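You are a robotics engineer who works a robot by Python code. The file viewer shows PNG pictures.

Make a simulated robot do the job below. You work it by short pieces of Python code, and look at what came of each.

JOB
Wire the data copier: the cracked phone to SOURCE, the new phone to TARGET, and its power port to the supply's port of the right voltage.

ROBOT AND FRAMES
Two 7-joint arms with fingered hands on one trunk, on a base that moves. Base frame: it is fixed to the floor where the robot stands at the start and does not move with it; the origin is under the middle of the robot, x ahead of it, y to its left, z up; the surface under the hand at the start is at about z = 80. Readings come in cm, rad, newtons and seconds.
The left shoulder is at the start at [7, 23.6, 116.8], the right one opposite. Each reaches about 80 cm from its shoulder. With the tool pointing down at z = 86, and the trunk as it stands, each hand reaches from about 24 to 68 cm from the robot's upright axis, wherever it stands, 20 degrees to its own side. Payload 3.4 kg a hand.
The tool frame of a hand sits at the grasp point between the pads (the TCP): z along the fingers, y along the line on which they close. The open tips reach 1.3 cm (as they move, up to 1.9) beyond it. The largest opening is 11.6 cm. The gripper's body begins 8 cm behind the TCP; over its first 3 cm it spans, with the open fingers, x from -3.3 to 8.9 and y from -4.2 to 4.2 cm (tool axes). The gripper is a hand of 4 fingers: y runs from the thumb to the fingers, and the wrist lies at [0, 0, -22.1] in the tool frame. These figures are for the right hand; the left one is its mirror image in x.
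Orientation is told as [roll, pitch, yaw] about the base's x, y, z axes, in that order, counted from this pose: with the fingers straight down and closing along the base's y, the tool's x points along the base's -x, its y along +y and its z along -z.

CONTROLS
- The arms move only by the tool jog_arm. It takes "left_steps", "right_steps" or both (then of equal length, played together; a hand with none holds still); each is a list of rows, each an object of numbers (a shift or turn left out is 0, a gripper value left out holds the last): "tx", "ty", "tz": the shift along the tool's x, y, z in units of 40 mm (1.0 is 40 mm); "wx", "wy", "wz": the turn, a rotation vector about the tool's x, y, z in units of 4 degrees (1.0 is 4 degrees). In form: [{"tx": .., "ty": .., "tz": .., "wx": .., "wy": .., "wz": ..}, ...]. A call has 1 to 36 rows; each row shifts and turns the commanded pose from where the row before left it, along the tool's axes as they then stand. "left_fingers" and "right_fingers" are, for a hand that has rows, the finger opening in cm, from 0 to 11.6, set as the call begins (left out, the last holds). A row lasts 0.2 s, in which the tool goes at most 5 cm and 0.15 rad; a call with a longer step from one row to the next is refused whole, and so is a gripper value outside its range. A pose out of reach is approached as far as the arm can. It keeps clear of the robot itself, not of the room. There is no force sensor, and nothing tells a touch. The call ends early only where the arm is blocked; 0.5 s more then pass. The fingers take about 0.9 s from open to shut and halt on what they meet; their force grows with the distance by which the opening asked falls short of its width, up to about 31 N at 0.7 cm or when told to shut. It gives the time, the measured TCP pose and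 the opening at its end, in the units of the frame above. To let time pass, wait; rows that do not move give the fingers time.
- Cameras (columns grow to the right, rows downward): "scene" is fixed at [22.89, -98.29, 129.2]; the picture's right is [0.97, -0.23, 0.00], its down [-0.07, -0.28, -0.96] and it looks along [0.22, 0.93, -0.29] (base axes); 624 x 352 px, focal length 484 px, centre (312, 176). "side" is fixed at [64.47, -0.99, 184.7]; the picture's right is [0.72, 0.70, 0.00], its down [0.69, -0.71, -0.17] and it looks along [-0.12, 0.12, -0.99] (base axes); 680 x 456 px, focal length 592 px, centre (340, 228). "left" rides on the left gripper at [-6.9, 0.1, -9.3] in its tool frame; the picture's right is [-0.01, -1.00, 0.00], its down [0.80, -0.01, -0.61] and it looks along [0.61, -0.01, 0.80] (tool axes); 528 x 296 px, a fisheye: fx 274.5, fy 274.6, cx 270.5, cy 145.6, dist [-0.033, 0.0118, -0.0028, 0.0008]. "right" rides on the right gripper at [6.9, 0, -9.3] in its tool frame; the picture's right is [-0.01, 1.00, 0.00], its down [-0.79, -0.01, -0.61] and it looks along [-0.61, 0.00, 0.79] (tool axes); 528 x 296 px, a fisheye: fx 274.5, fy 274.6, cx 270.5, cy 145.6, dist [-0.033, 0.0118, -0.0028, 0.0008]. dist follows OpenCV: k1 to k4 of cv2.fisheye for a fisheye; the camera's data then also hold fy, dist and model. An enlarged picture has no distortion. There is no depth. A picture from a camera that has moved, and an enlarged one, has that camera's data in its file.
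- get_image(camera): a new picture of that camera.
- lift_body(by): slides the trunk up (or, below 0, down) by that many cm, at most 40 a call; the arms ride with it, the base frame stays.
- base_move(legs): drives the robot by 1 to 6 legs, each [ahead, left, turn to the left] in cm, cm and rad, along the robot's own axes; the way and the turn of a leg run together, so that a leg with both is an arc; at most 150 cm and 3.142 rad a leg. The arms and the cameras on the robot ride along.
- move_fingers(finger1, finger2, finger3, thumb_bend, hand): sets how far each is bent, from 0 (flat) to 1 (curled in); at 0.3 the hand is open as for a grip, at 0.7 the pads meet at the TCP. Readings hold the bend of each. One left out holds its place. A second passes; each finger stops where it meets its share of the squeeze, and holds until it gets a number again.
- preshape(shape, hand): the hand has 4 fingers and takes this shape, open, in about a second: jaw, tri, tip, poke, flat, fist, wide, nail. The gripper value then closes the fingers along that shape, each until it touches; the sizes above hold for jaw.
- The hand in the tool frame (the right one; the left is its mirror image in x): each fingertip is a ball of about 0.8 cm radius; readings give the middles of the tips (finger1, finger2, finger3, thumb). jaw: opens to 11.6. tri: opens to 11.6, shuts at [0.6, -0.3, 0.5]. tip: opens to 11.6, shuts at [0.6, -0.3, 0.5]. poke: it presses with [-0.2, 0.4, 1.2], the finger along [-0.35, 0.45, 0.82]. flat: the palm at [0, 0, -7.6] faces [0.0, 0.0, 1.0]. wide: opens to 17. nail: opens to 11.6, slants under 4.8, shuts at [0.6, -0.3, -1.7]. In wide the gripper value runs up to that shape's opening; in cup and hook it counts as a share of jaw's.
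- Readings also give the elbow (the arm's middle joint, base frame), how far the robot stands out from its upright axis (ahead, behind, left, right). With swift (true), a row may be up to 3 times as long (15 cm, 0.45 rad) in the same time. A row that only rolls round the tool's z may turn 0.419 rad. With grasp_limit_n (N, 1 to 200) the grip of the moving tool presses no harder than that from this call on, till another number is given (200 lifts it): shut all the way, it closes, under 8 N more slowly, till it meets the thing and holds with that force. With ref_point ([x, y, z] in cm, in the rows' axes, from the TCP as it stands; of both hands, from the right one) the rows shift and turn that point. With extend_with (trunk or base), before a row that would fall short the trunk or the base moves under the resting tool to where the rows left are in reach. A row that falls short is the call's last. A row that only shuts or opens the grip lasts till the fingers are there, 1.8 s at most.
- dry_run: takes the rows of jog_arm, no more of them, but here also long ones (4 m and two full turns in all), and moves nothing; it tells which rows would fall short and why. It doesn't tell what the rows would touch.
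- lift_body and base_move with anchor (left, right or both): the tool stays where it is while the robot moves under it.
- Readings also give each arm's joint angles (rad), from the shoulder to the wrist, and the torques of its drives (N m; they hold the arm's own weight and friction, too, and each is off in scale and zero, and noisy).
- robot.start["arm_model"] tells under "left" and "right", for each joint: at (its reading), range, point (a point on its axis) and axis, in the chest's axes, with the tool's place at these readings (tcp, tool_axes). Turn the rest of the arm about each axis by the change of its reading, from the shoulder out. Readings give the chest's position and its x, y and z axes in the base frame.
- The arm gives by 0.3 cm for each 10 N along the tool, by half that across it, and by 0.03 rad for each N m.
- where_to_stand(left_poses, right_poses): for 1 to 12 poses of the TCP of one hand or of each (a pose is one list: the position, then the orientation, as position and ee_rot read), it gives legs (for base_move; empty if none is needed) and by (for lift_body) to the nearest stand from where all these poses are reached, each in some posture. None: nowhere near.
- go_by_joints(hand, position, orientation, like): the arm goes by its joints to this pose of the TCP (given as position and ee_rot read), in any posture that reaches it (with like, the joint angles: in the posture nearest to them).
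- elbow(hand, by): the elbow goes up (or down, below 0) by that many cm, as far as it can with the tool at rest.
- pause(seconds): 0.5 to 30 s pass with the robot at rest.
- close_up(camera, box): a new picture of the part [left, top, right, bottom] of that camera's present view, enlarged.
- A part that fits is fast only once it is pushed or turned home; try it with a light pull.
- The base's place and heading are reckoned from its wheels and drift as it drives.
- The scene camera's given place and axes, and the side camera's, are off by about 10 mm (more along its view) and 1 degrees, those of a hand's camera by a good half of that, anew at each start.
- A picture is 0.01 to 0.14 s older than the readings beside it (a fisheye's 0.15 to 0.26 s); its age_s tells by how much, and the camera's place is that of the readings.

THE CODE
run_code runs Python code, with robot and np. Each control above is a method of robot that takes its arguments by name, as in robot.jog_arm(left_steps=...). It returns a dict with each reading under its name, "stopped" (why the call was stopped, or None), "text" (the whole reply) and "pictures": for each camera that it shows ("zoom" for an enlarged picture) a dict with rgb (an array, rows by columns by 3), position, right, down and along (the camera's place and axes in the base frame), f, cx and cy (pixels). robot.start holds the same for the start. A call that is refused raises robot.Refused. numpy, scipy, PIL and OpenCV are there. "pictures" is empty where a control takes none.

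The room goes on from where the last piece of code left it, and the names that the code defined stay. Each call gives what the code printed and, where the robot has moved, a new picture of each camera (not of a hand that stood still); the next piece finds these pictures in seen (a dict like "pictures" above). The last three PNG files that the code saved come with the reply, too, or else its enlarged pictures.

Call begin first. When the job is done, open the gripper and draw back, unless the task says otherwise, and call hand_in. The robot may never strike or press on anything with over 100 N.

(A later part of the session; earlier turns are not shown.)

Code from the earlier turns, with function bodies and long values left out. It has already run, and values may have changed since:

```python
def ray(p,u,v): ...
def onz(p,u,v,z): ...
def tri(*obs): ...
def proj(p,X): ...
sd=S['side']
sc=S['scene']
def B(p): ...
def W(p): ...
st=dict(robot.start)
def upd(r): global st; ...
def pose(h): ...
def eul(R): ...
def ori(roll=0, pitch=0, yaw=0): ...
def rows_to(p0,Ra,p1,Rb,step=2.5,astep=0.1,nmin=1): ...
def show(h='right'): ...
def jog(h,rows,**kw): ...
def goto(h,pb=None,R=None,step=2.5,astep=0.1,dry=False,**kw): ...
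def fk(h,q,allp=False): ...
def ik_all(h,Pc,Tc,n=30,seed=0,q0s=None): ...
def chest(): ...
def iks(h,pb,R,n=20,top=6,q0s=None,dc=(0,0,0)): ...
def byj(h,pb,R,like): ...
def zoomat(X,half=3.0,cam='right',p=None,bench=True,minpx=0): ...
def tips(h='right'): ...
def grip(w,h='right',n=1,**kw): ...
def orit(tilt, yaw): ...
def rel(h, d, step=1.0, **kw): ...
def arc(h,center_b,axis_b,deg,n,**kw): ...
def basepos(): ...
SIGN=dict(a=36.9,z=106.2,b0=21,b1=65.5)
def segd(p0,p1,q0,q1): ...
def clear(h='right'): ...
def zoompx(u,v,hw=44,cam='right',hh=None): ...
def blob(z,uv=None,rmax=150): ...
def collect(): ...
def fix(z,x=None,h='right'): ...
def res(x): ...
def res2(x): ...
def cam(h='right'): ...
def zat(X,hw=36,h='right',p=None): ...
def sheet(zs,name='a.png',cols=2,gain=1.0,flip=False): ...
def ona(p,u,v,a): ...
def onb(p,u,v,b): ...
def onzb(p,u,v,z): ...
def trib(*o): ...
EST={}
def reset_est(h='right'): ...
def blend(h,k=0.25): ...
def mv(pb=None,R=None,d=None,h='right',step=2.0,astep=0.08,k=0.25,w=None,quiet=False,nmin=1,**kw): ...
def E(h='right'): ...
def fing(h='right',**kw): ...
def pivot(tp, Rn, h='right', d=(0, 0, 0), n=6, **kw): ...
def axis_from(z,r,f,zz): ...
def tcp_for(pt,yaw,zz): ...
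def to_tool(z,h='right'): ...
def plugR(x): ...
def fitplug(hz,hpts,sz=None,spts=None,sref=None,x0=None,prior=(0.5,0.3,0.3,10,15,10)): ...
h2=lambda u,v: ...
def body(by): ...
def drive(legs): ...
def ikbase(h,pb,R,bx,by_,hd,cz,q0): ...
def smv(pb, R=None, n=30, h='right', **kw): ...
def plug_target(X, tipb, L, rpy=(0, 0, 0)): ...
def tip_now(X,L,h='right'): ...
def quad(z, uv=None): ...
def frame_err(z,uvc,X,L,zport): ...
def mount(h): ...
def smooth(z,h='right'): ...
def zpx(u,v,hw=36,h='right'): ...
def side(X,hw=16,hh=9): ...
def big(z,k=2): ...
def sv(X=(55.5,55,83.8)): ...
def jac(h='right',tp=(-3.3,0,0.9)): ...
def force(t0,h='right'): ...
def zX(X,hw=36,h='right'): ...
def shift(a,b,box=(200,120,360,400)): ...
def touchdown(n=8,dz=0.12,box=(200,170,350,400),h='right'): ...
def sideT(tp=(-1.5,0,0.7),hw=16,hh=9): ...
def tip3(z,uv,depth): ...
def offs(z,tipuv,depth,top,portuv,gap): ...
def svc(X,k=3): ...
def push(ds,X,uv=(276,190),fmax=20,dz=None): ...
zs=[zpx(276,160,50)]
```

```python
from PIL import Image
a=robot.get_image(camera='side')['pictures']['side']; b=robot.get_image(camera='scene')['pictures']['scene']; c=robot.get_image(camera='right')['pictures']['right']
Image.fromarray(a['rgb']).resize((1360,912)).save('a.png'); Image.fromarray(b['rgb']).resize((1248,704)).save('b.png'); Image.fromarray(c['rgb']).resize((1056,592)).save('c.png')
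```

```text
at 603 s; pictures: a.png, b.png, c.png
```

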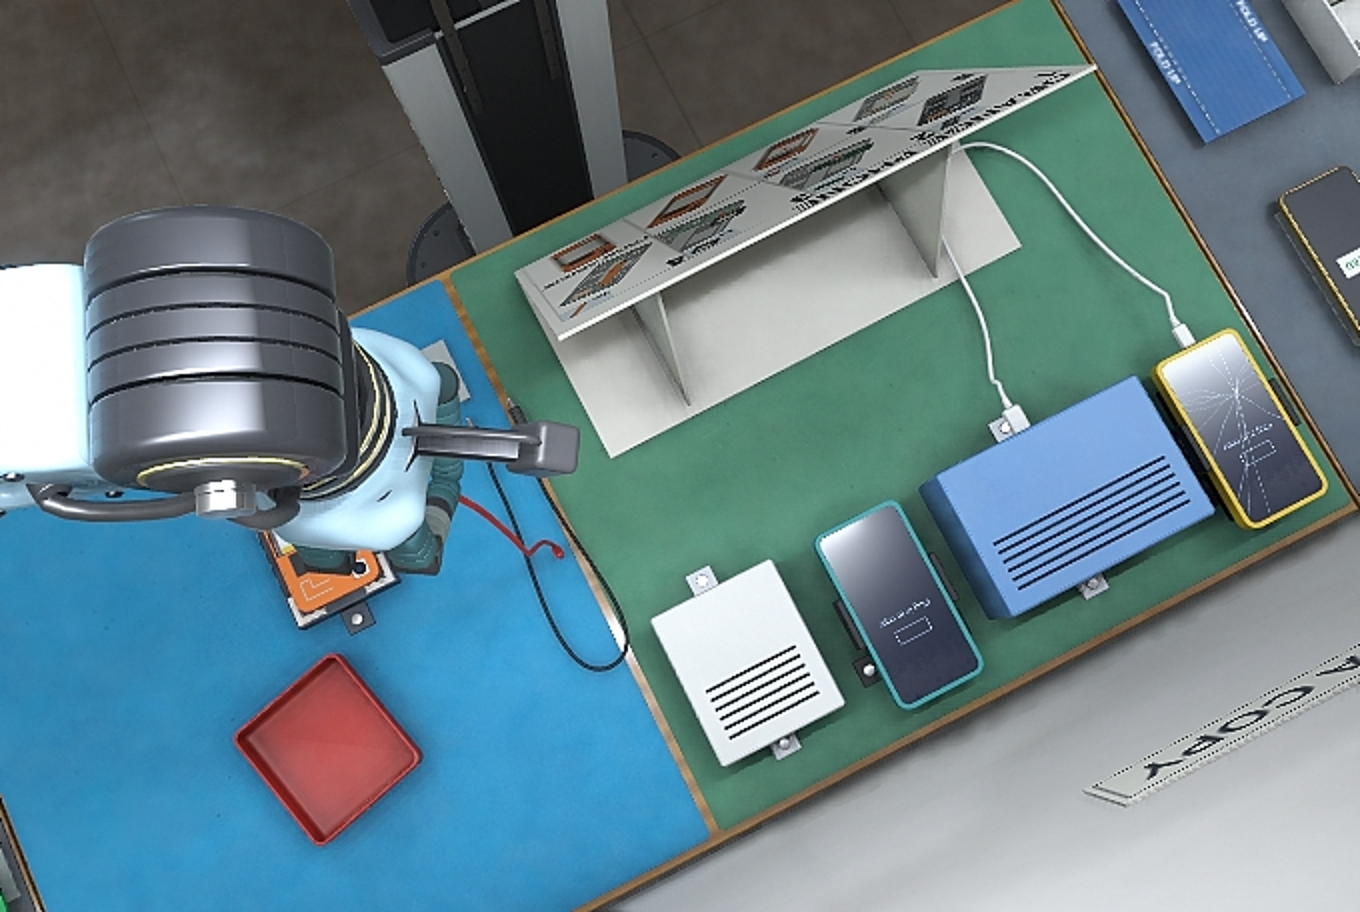

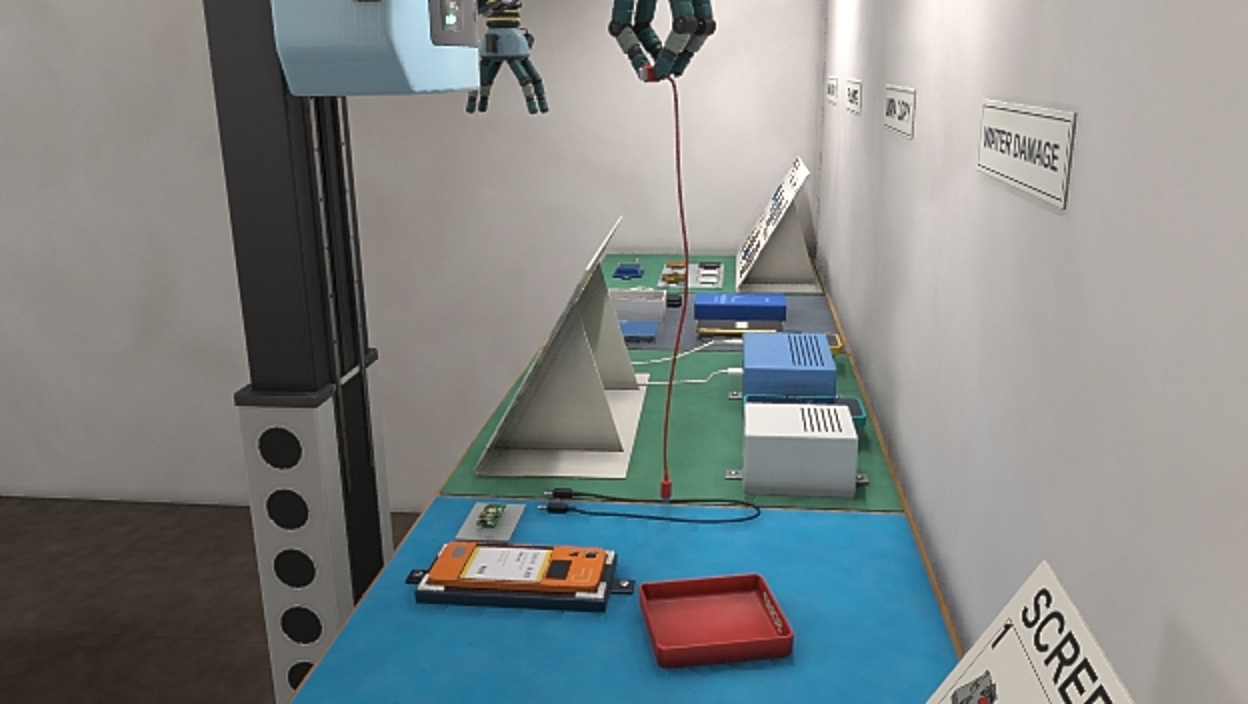

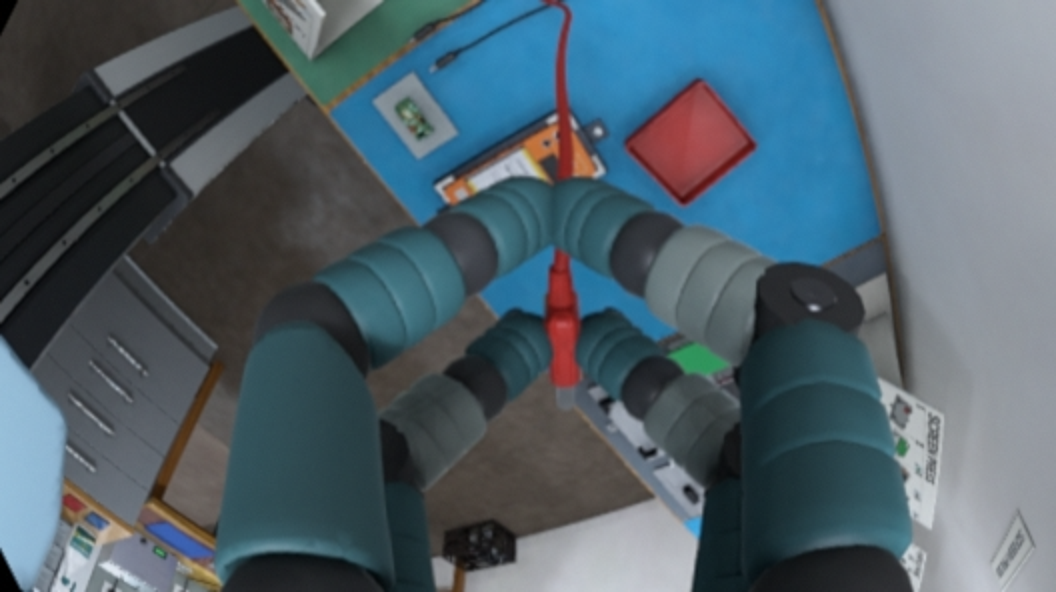

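```python
print(E())
mv(d=[0,0,3.0],step=0.8)
p=B(EST['right'][0])
smv([50,10,p[2]],ori(0,0,-15),n=30)
smv([51,8,p[2]],ori(0,0,90),n=30)
upd(robot.pause(seconds=1.5))
tips()
```

```text
[ 47.94  13.01 129.01]
est [ 47.9   12.99 132.04] [   0.      0.03 -120.09] dev [-0.13 -0.08  0.13] w 0.61 elb [ 36. -13. 146.] q7 1.77
right t 610.9 bench p [ 50.06   9.93 132.08] rpy [  0.     0.29 -14.73] w 0.61 elbow [ 34.66 -14.71 144.5 ] wrist [ 50.17   9.91 154.18] q [ 1.69  1.   -1.29  2.05  1.82 -1.87 -0.2 ]
right t 617.3 bench p [ 51.16   7.99 132.04] rpy [ 0.17 -0.23 90.06] w 0.61 elbow [ 34.19 -15.14 143.54] wrist [ 51.23   7.9  154.14] q [ 1.66  1.03 -1.25  2.01  1.79 -1.9  -2.1 ]
jaw w 0.61 bend [0.72, 0.68, 0.7, 0.69] tips [[1.92, 0.42, 0.25], [-1.91, 1.08, 0.37], [-1.92, -0.62, 0.44], [1.91, -0.58, 0.17]]
at 619 s; pictures: scene, right, side
```

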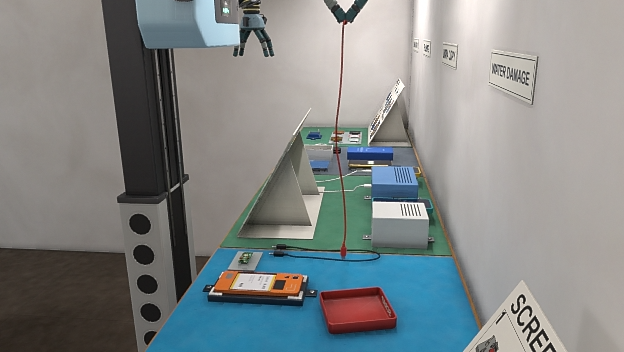

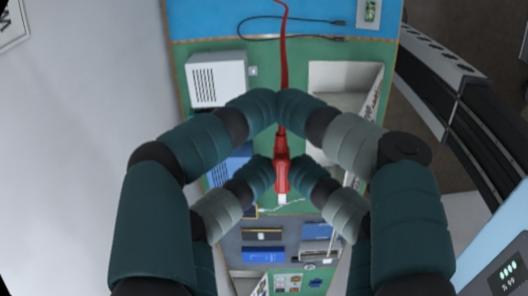

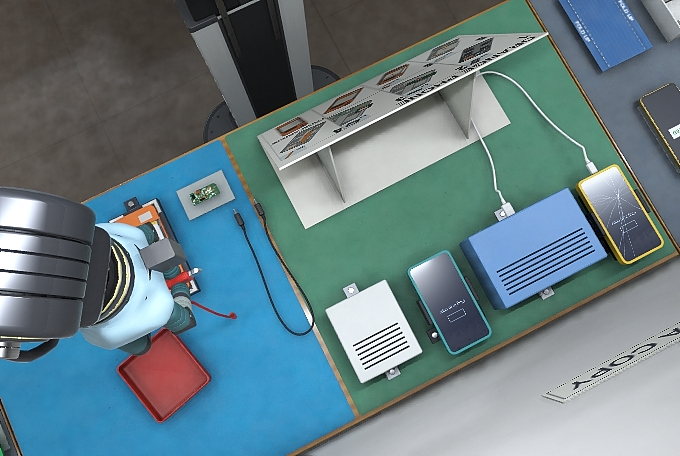

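```python
z1=zoompx(343,248,14,'scene',10)
z2=zoompx(230,314,20,'side',14)
z3=zpx(280,170,40)
sheet([z1,z2,z3],cols=2)
print(trib((sc,343,251),(sd,233,316)) if False else '')
```

```text
at 619 s; pictures: a.png
```

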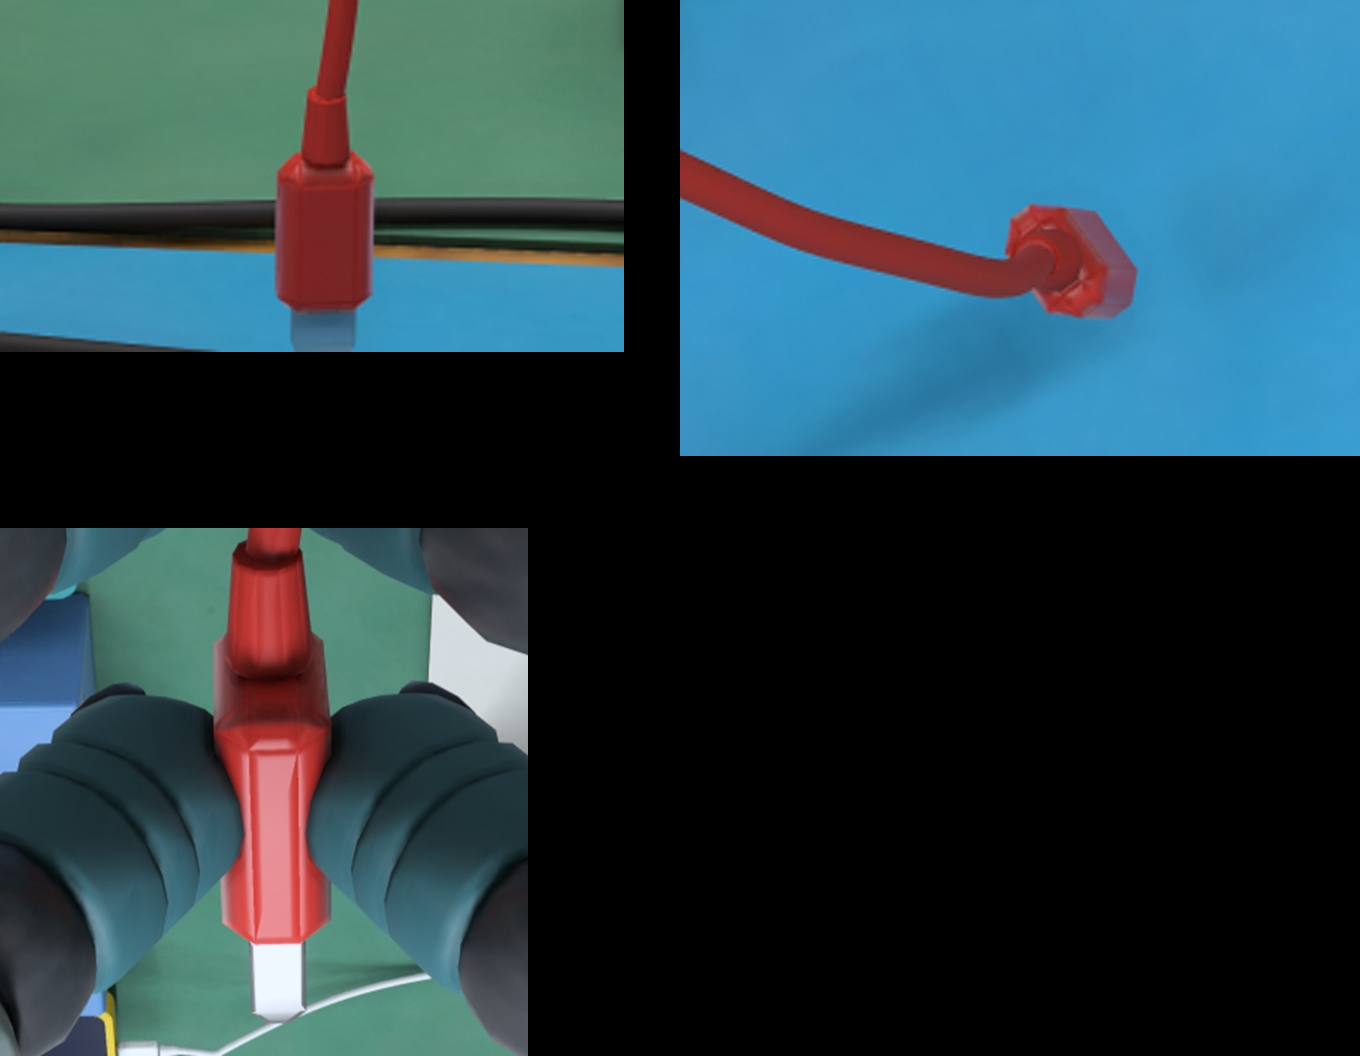

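```python
def path(pts,R=None,step=1.0,h='right',dry=False,**kw):
    p0,Ra=EST[h];rows=[];p,Rc=p0,Ra
    for q in pts:
        if isinstance(q,tuple) and len(q)==2: pn,Rn=W(q[0]),q[1]
        else: pn,Rn=W(q),Rc
        rows+=rows_to(p,Rc,pn,Rn,step,0.08);p,Rc=pn,Rn
    print(len(rows),'rows')
    d=robot.dry_run(**{h+'_steps':rows[:36]})['text']
    if 'every row is in reach' not in d or dry: print(d)
    if dry or 'every row is in reach' not in d: return
    for i in range(0,len(rows),36): r=jog(h,rows[i:i+36],**kw)
    EST[h]=(p,Rc);blend(h);show(h);clear(h)
smv([52.5,5.5,131.5],None,n=10)
upd(robot.pause(seconds=1.0))
path([[52.5,6,129.5],[52.3,9,127.5],[52,13,125],[51.5,19,120],[51,25,114]],step=1.0)
```

```text
right t 621.5 bench p [ 52.61   5.48 131.44] rpy [ 0.29 -0.11 90.29] w 0.61 elbow [ 33.46 -15.94 143.48] wrist [ 52.72   5.43 153.54] q [ 1.64  1.07 -1.26  1.96  1.75 -1.9  -2.21]
29 rows
right t 629.0 bench p [ 51.06  25.11 114.1 ] rpy [ 0.29  0.   90.06] w 0.61 elbow [ 42.19  -4.36 137.1 ] wrist [ 51.17  25.11 136.2 ] q [ 1.38  0.53 -1.54  1.89  1.4  -1.56 -1.77]
to sign top: forearm axis 32.7  hand axis 22.1
at 629 s; pictures: scene, right, side
```

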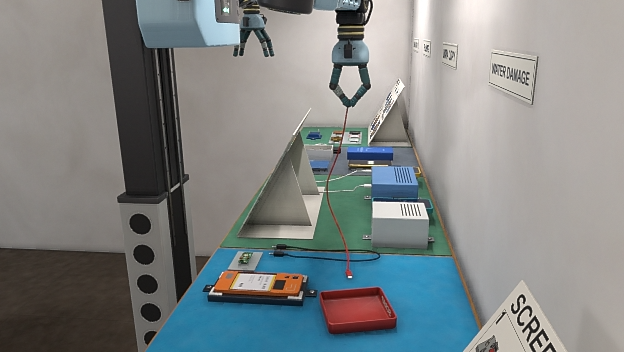

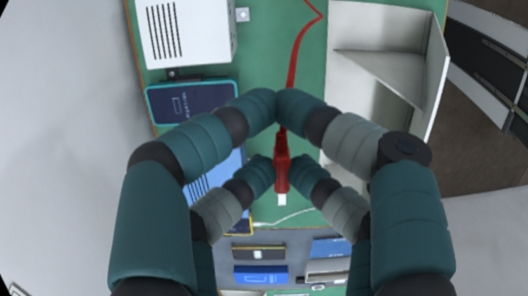

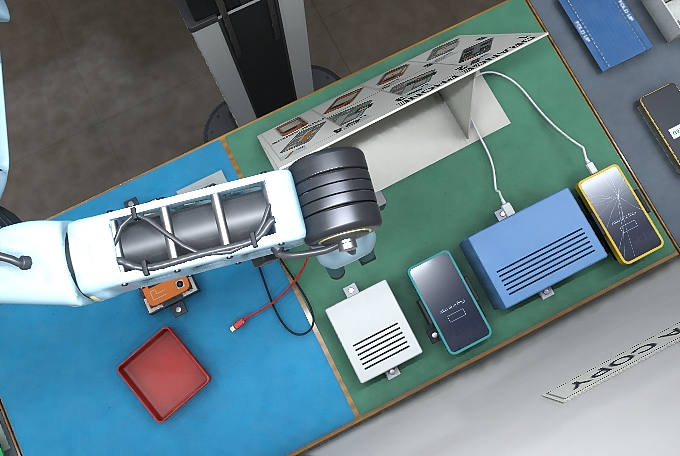

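```python
r=upd(robot.lift_body(by=-7.5,anchor='right'));print(r['stopped'],st['chest position']);show();reset_est()
path([[50.5,32,107],[49.8,38,100],[49.2,43,93],[49,46,88]],R=None,step=1.1)
```

```text
None [19.91, 25.2, 134.28]
right t 630.9 bench p [ 51.07  25.13 114.13] rpy [ 0.17 -0.11 90.23] w 0.61 elbow [ 42.68  -4.36 132.7 ] wrist [ 51.14  25.09 136.23] q [ 1.51  0.52 -1.44  1.91  1.55 -1.68 -1.75]
33 rows
right hand would fall short: row 33 (row 33: the arm would meet the robot's body; short by 0.8 cm and 0.0 rad; the last pose is in reach with the trunk moved by -5.0 cm; with extend_with the robot looks for a place from which the rows are in reach)
right fingertips at the last pose, as now bent (base frame): [[60.6, 25.5, 87.8], [61.2, 29.3, 87.6], [62.9, 28.8, 87.6], [61.5, 25.2, 87.8]]
at 631 s; pictures: scene, left, side
```

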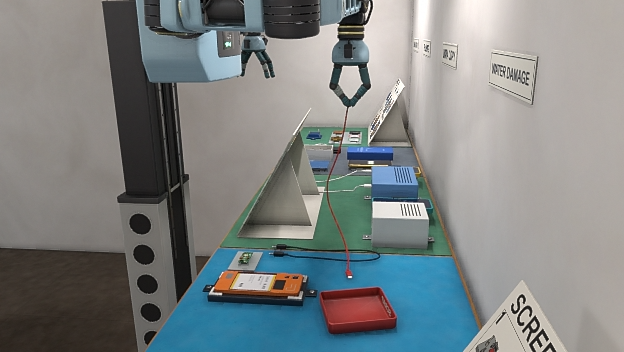

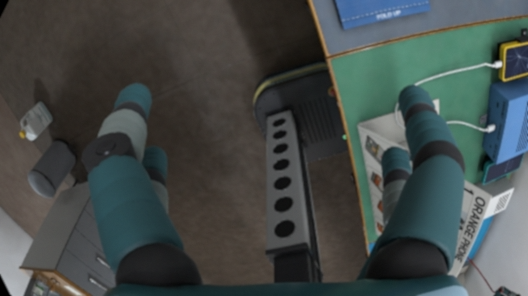

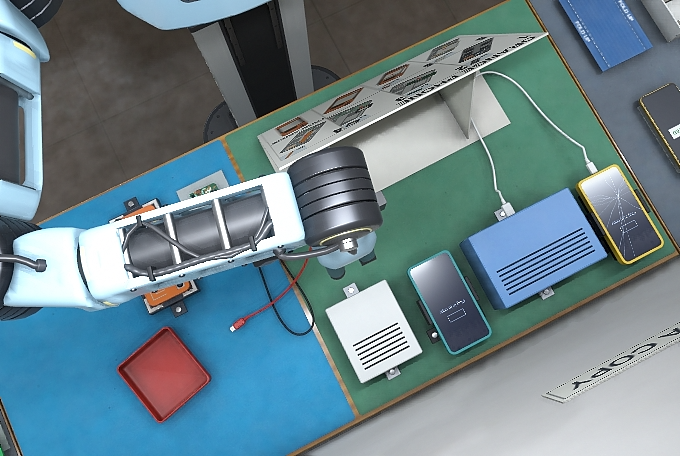

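```python
basepos()
print(SIGN)
```

```text
{'a': 36.9, 'z': 106.2, 'b0': 21, 'b1': 65.5}
at 631 s; pictures: none, as the robot has not moved
```

```python
q0=st['right_joint angles']
for stand in [(10,40,10),(10,42,20),(10.6,45.9,25),(10.6,45.9,40)]:
    print(stand)
    for pb,R in [([49.8,38,100],ori(0,0,90)),([49,47,81.4],ori(0,0,90)),([51.5,60.9,83.9],ori(0,0,0))]:
        print('   ',pb,ikbase('right',pb,R,*stand,134.3,[q0]))
```

```text
(10, 40, 10)
Traceback (most recent call last):
  File "code127", line 6, in <module>
    print('   ',pb,ikbase('right',pb,R,*stand,134.3,[q0]))
                   ~~~~~~^^^^^^^^^^^^^^^^^^^^^^^^^^^^^^^^
  File "code67", line 5, in ikbase
    o=ik_all(h,A.T@(W(pb)-c),A.T@R,n=6,q0s=np.array(q0))
  File "code9", line 24, in ik_all
    s=least_squares(f,q0,bounds=(rg[:,0],rg[:,1]),max_nfev=60)
ValueError: `x0` must have at most 1 dimension.
at 631 s; pictures: none, as the robot has not moved
```

```python
for stand in [(10,40,10),(10,42,20),(10.6,45.9,25),(10.6,45.9,40)]:
    print(stand)
    for pb,R in [([49.8,38,100],ori(0,0,90)),([49,47,81.4],ori(0,0,90)),([51.5,60.9,83.9],ori(0,0,0))]:
        print('   ',pb,ikbase('right',pb,R,*stand,134.3,q0))
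print(basepos())
```

```text
(10, 40, 10)
    [49.8, 38, 100] (np.float64(0.57), array([ 1.43,  0.61, -1.81,  1.94,  1.34, -1.32, -1.59]), array([ 46.,   9., 130.]))
    [49, 47, 81.4] None
    [51.5, 60.9, 83.9] None
(10, 42, 20)
    [49.8, 38, 100] (np.float64(0.35), array([ 0.88,  0.94, -1.25,  2.16,  1.1 , -1.57, -1.64]), array([ 45.,   8., 123.]))
    [49, 47, 81.4] (np.float64(0.82), array([ 0.81,  0.46, -1.58,  1.48,  0.88, -1.19, -1.63]), array([ 45.,  20., 116.]))
    [51.5, 60.9, 83.9] None
(10.6, 45.9, 25)
    [49.8, 38, 100] (np.float64(0.19), array([ 1.2 ,  1.27, -1.65,  2.33,  1.19, -1.34, -1.59]), array([ 47.,   9., 130.]))
    [49, 47, 81.4] (np.float64(0.83), array([ 0.84,  0.69, -1.69,  1.68,  0.89, -1.1 , -1.51]), array([ 48.,  21., 119.]))
    [51.5, 60.9, 83.9] (np.float64(0.65), array([ 0.94,  0.24, -1.61,  1.23,  1.03, -1.21, -0.03]), array([ 48.,  33., 118.]))
(10.6, 45.9, 40)
    [49.8, 38, 100] None
    [49, 47, 81.4] (np.float64(0.63), array([ 0.79,  1.  , -1.75,  1.88,  0.81, -0.98, -1.28]), array([ 54.,  23., 122.]))
    [51.5, 60.9, 83.9] (np.float64(0.85), array([ 0.92,  0.63, -1.62,  1.55,  1.01, -1.15,  0.19]), array([ 54.,  34., 120.]))
(array([10.04, 30.22]), np.float64(0.9080547763005756))
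at 631 s; pictures: none, as the robot has not moved
```

```python
path([[50.5,32,107],[49.8,38,100],[49.4,41.5,95]],R=None,step=1.1)
r=upd(robot.base_move(legs=[[0.6,15.6,0]],anchor='right'));print(r['stopped']);show();print(basepos())
r=upd(robot.base_move(legs=[[0,0,np.radians(29)]],anchor='right'));print(r['stopped']);show();print(basepos());reset_est();reset_est('left');clear()
```

```text
25 rows
right t 636.4 bench p [49.39 41.53 95.06] rpy [ 0.17  0.06 90.12] w 0.61 elbow [ 42.56  12.53 123.8 ] wrist [ 49.46  41.55 117.16] q [ 1.2  -0.1  -1.71  1.26  1.25 -1.37 -1.72]
to sign top: forearm axis 16.6  hand axis 12.5
None
right t 640.4 bench p [49.61 41.39 94.96] rpy [ 0.17 -0.06 90.12] w 0.61 elbow [ 42.54  12.88 125.8 ] wrist [ 49.67  41.37 117.06] q [ 1.24  0.46 -1.75  1.8   1.2  -1.33 -1.73]
(array([10.49, 45.64]), np.float64(1.1372378943529051))
None
right t 645.0 bench p [49.57 41.56 94.89] rpy [ 0.06 -0.34 90.52] w 0.61 elbow [ 50.36  13.39 128.46] wrist [ 49.59  41.43 116.99] q [ 1.16  1.2  -1.78  2.27  1.05 -1.22 -1.45]
(array([10.81, 45.62]), np.float64(30.014310768946395))
to sign top: forearm axis 16.7  hand axis 12.7
at 645 s; pictures: scene, right, left, side
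```

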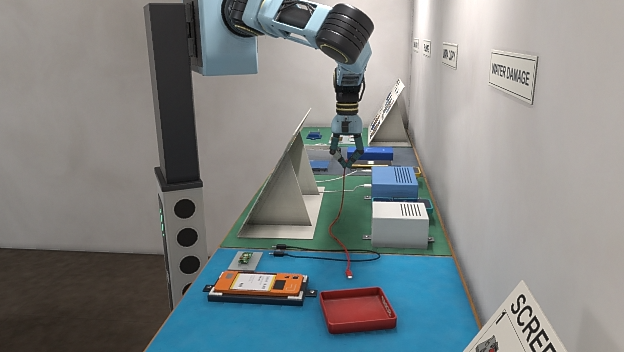

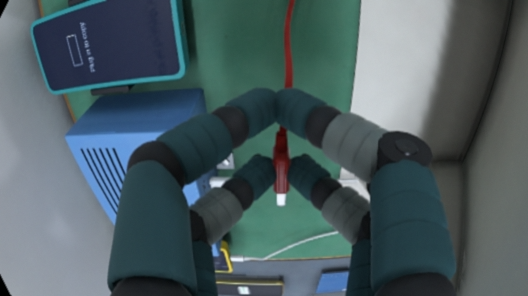

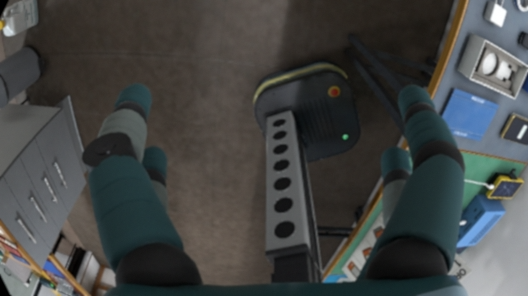

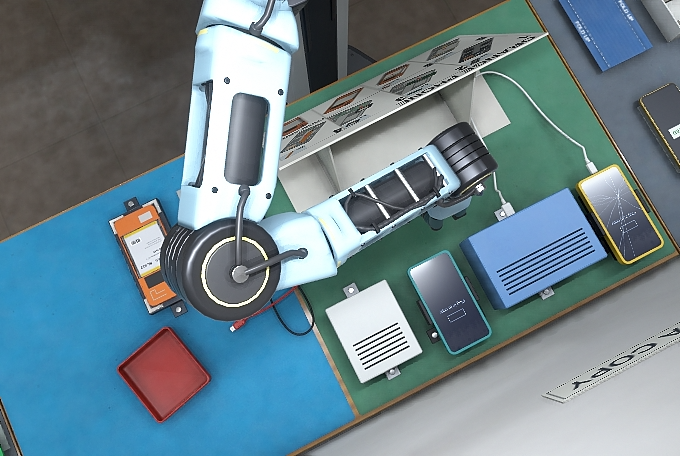

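```python
path([([48.8,44.5,90],ori(0,0,90)),([48.3,46.5,85],ori(0,0,90)),([48.2,47,82.6],ori(0,0,90))],step=0.9)
sheet([zpx(276,160,50),sideT((-1.5,0,0.7))],cols=2)
```

```text
17 rows
right t 648.9 bench p [48.35 47.18 82.72] rpy [ 0.11 -0.06 90.  ] w 0.61 elbow [ 52.12  21.51 121.45] wrist [ 48.4   47.16 104.82] q [ 0.94  0.81 -1.83  1.84  0.89 -1.06 -1.34]
to sign top: forearm axis 11.6  hand axis 11.6
at 649 s; pictures: scene, right, side, a.png
```

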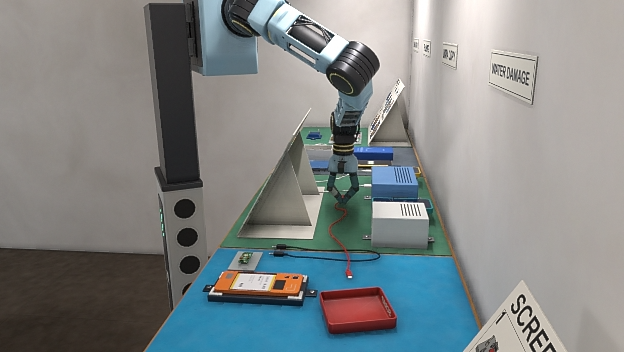

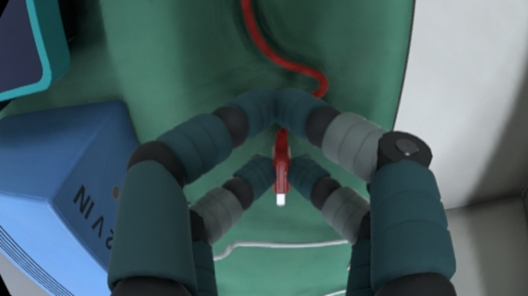

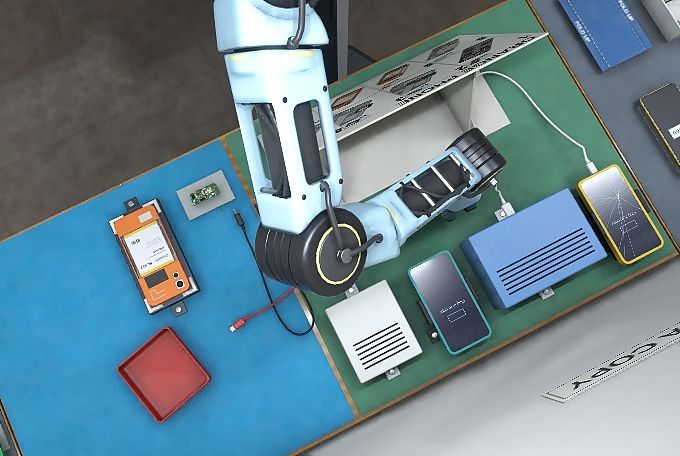

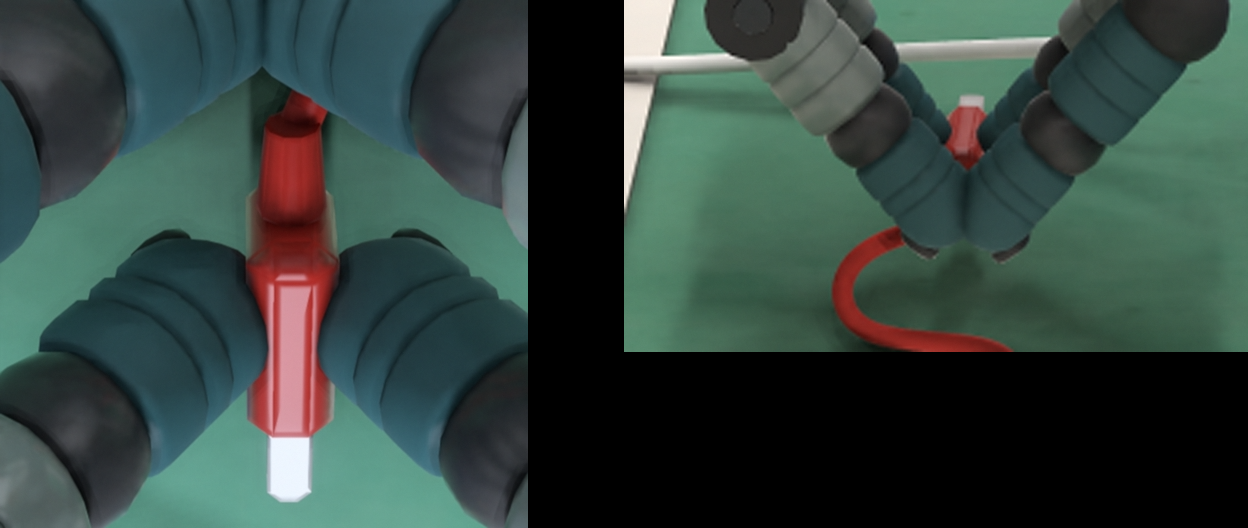

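```python
mv(d=[0,1.5,-0.3],step=0.4)
mv(d=[0,0,-0.6],step=0.2)
A=[zpx(276,160,50),sideT((-1.5,0,0.7))]
grip(2.4,n=3)
A+=[zpx(276,160,50),sideT((-1.5,0,0.7))]
sheet(A,cols=2)
```

```text
est [48.25 48.55 82.37] [ 0.02 -0.03 90.  ] dev [0.05 0.   0.17] w 0.61 elb [ 52.  23. 121.] q7 -1.34
est [48.24 48.57 81.8 ] [ 0.02 -0.03 90.  ] dev [-0.03  0.08  0.1 ] w 0.61 elb [ 52.  23. 121.] q7 -1.34
jaw w 2.46 bend [0.6, 0.61, 0.62, 0.61] tips [[1.85, 2.16, 0.57], [-1.94, 1.89, 0.46], [-1.91, -2.07, 0.48], [1.87, -1.97, 0.5]]
at 653 s; pictures: scene, right, side, a.png
```

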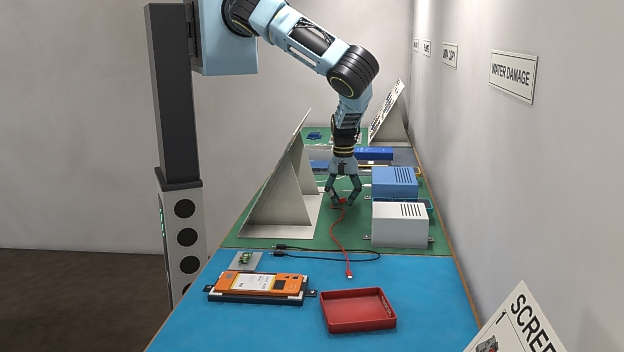

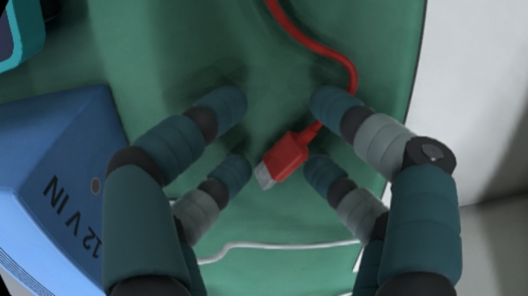

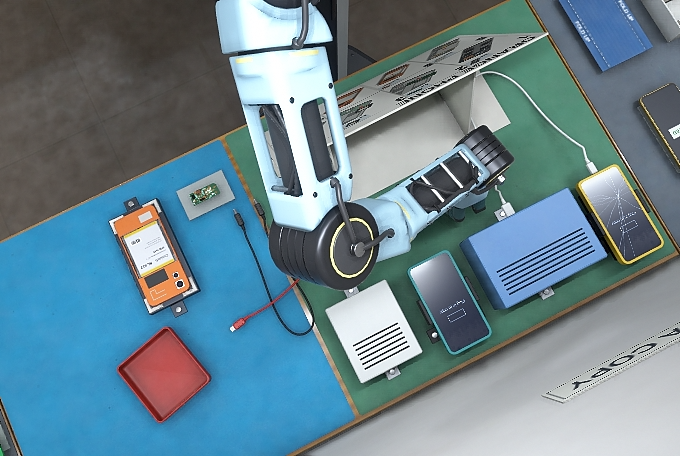

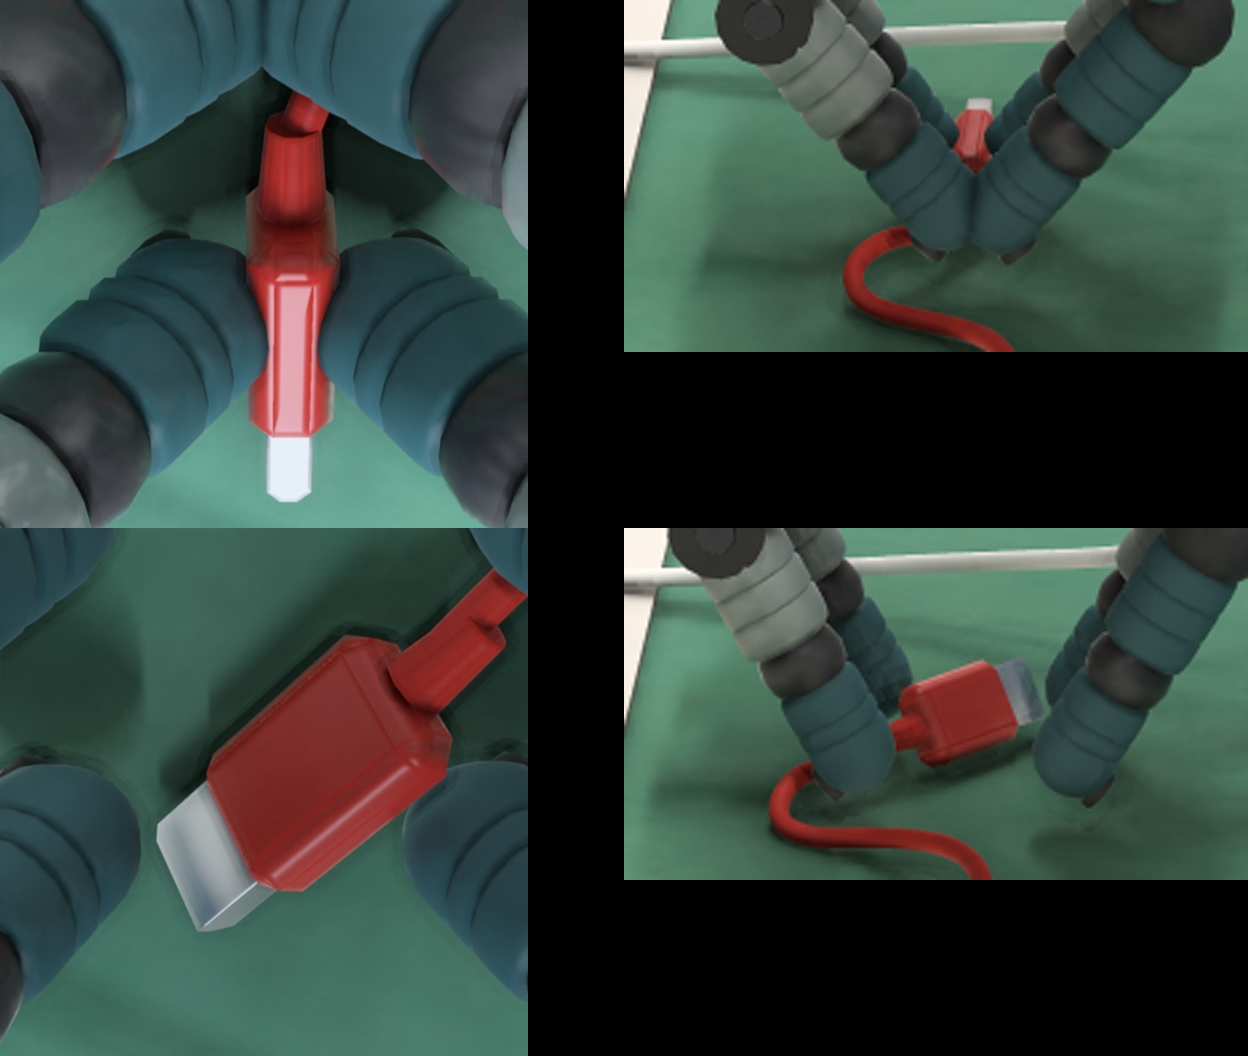

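```python
mv(d=[-0.5,0.6,0.2],step=0.2)
A=[zpx(276,160,50),sideT((-1.5,0,0.7))]
mv(d=[0,0,2.0],step=0.4)
A+=[zpx(276,140,50),sideT((-1.5,0,2.7))]
sheet(A,cols=2)
```

```text
est [47.73 49.17 81.99] [ 0.01 -0.04 90.  ] dev [-0.04  0.01 -0.04] w 2.43 elb [ 52.  24. 120.] q7 -1.33
est [47.71 49.18 83.96] [ 0.01 -0.07 90.  ] dev [-0.09  0.04 -0.1 ] w 2.43 elb [ 52.  23. 122.] q7 -1.31
at 656 s; pictures: scene, right, side, a.png
```

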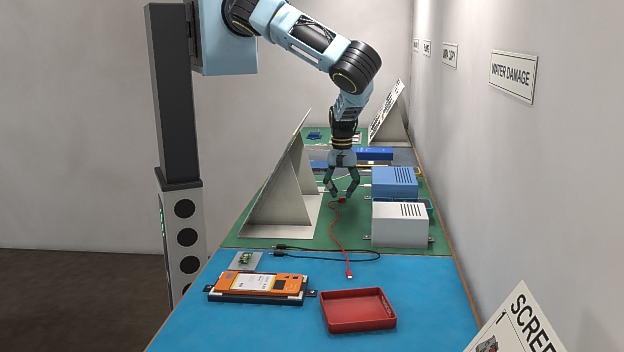

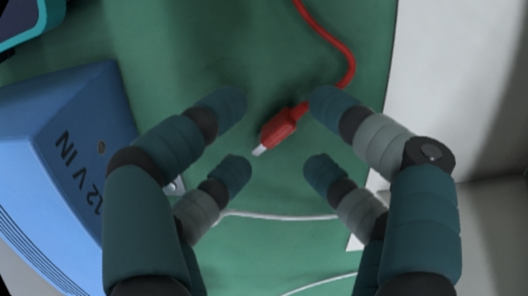

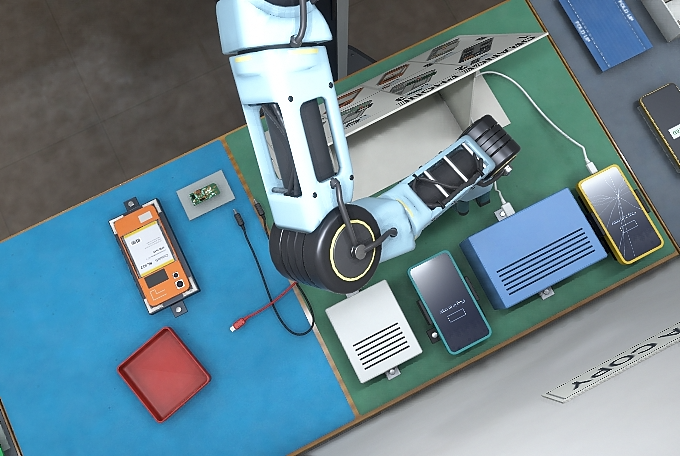

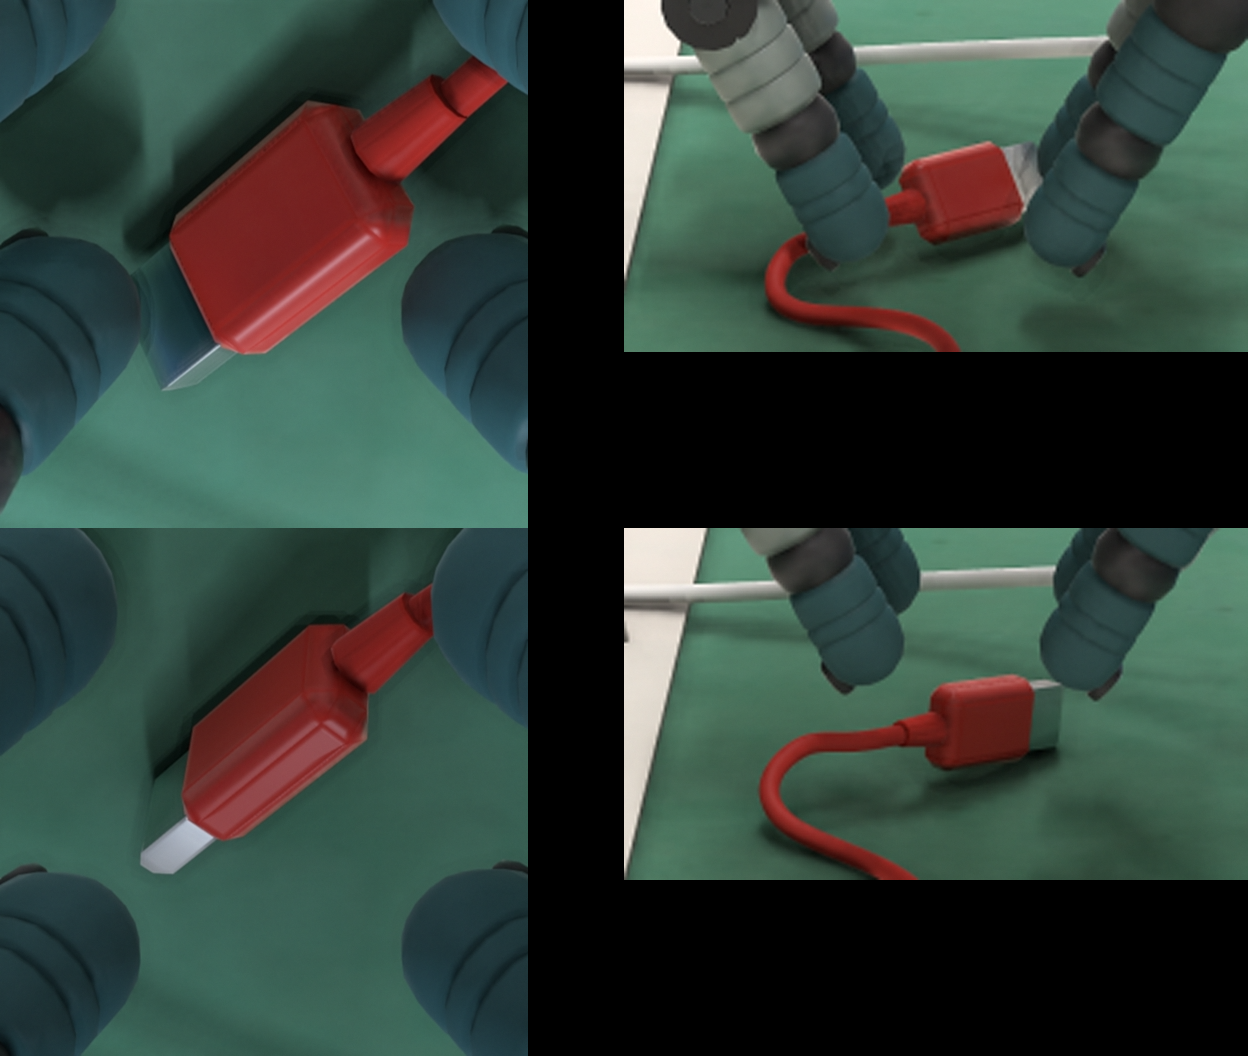

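```python
z=zpx(276,140,50)
r_,f_,yaw=axis_from(z,(335,212),(208,298),81.55)
print(onzb(z,155,335,81.4))
c=(r_+f_)/2
smv(tcp_for(c,yaw,84.0),ori(0,0,yaw),n=10)
sheet([zpx(276,140,50),sideT((-1.5,0,2.7))],cols=2)
```

```text
rear [46.98 50.02 81.55] front [48.31 51.13 81.55] yaw 40.0 len 1.73
[48.91 51.76 81.4 ]
right t 658.6 bench p [46.21 49.36 83.94] rpy [-0.23  0.34 40.33] w 2.43 elbow [ 50.58  22.11 119.26] wrist [ 46.26  49.51 106.04] q [ 0.81  0.76 -1.66  1.87  0.83 -1.2  -0.47]
at 659 s; pictures: scene, right, side, a.png
```

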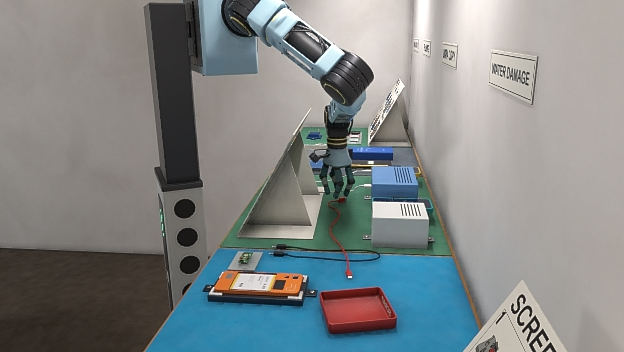

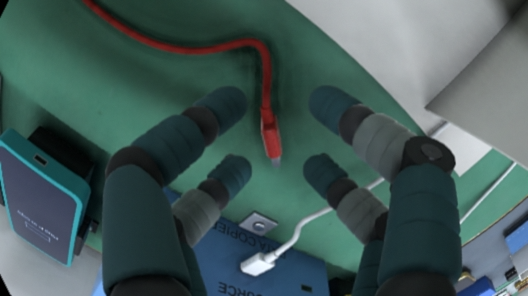

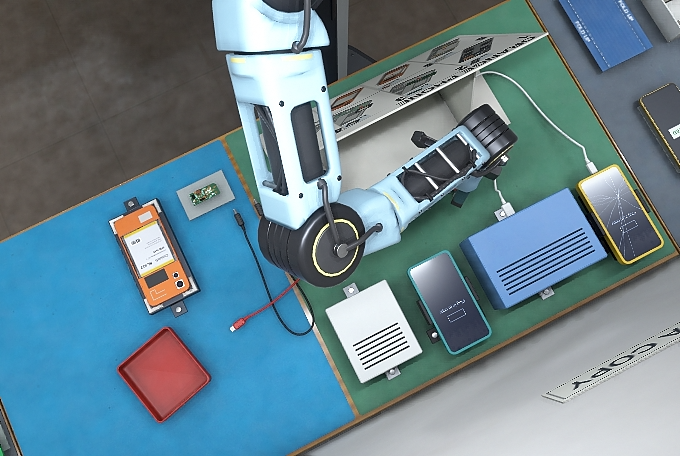

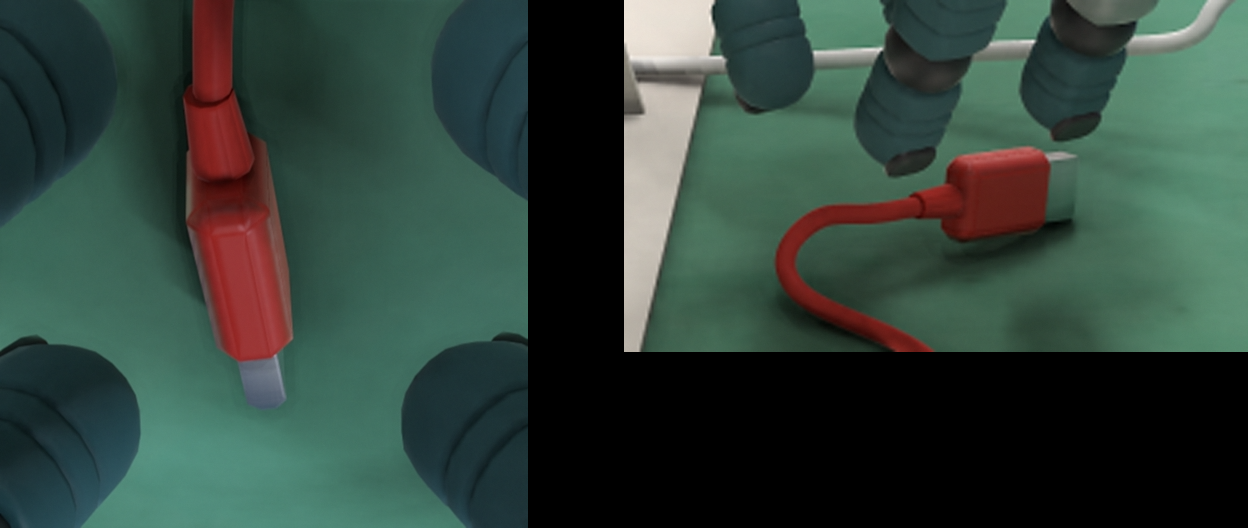

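```python
z=zpx(276,140,50)
r_,f_,yaw=axis_from(z,(232,225),(256,355),81.7)
c=(r_+f_)/2
fing(finger1=0.48,thumb=0.55,finger2=0.62,finger3=0.55)
mv(tcp_for(c,yaw,82.9),ori(0,0,yaw),step=0.4)
mv(d=[0,0,-0.7],step=0.25)
ty=np.array([-np.sin(np.radians(yaw)),np.cos(np.radians(yaw)),0])
A=[zpx(276,160,50)];Bq=[sideT((-1.5,0,0.7))]
for s_,dz in [(0.9,0),(0.8,-0.1),(0.8,-0.1)]:
    mv(d=-ty*s_+[0,0,dz],step=0.2,k=0)
    A.append(zpx(276,160,50));Bq.append(sideT((-1.5,0,0.7)))
sheet(A,cols=2);sheet(Bq,'b.png',cols=2)
```

```text
rear [47.09 49.67 81.7 ] front [48.26 50.98 81.7 ] yaw 48.2 len 1.75
fingers w 5.33 bend [0.49, 0.62, 0.55, 0.55] tips [[1.92, 3.68, 0.49], [-1.94, 1.89, 0.46], [-1.92, -2.96, 0.49], [1.95, -3.0, 0.54]]
est [46.41 48.92 82.9 ] [ 0.    0.04 48.19] dev [ 0.01  0.03 -0.02] w 5.55 elb [ 51.  22. 119.] q7 -0.61
est [46.44 48.94 82.19] [-0.03  0.08 48.16] dev [ 0.11  0.07 -0.03] w 5.55 elb [ 50.  22. 118.] q7 -0.61
est [47.11 48.34 82.19] [-0.03  0.08 48.16] dev [-0.07  0.01  0.13] w 5.55 elb [ 51.  22. 119.] q7 -0.63
est [47.71 47.8  82.09] [-0.03  0.08 48.16] dev [0.09 0.08 0.04] w 5.55 elb [ 51.  22. 119.] q7 -0.65
est [48.31 47.27 81.99] [-0.03  0.08 48.16] dev [-0.02  0.03  0.24] w 5.55 elb [ 51.  21. 120.] q7 -0.66
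at 668 s; pictures: scene, right, side, a.png, b.png
```

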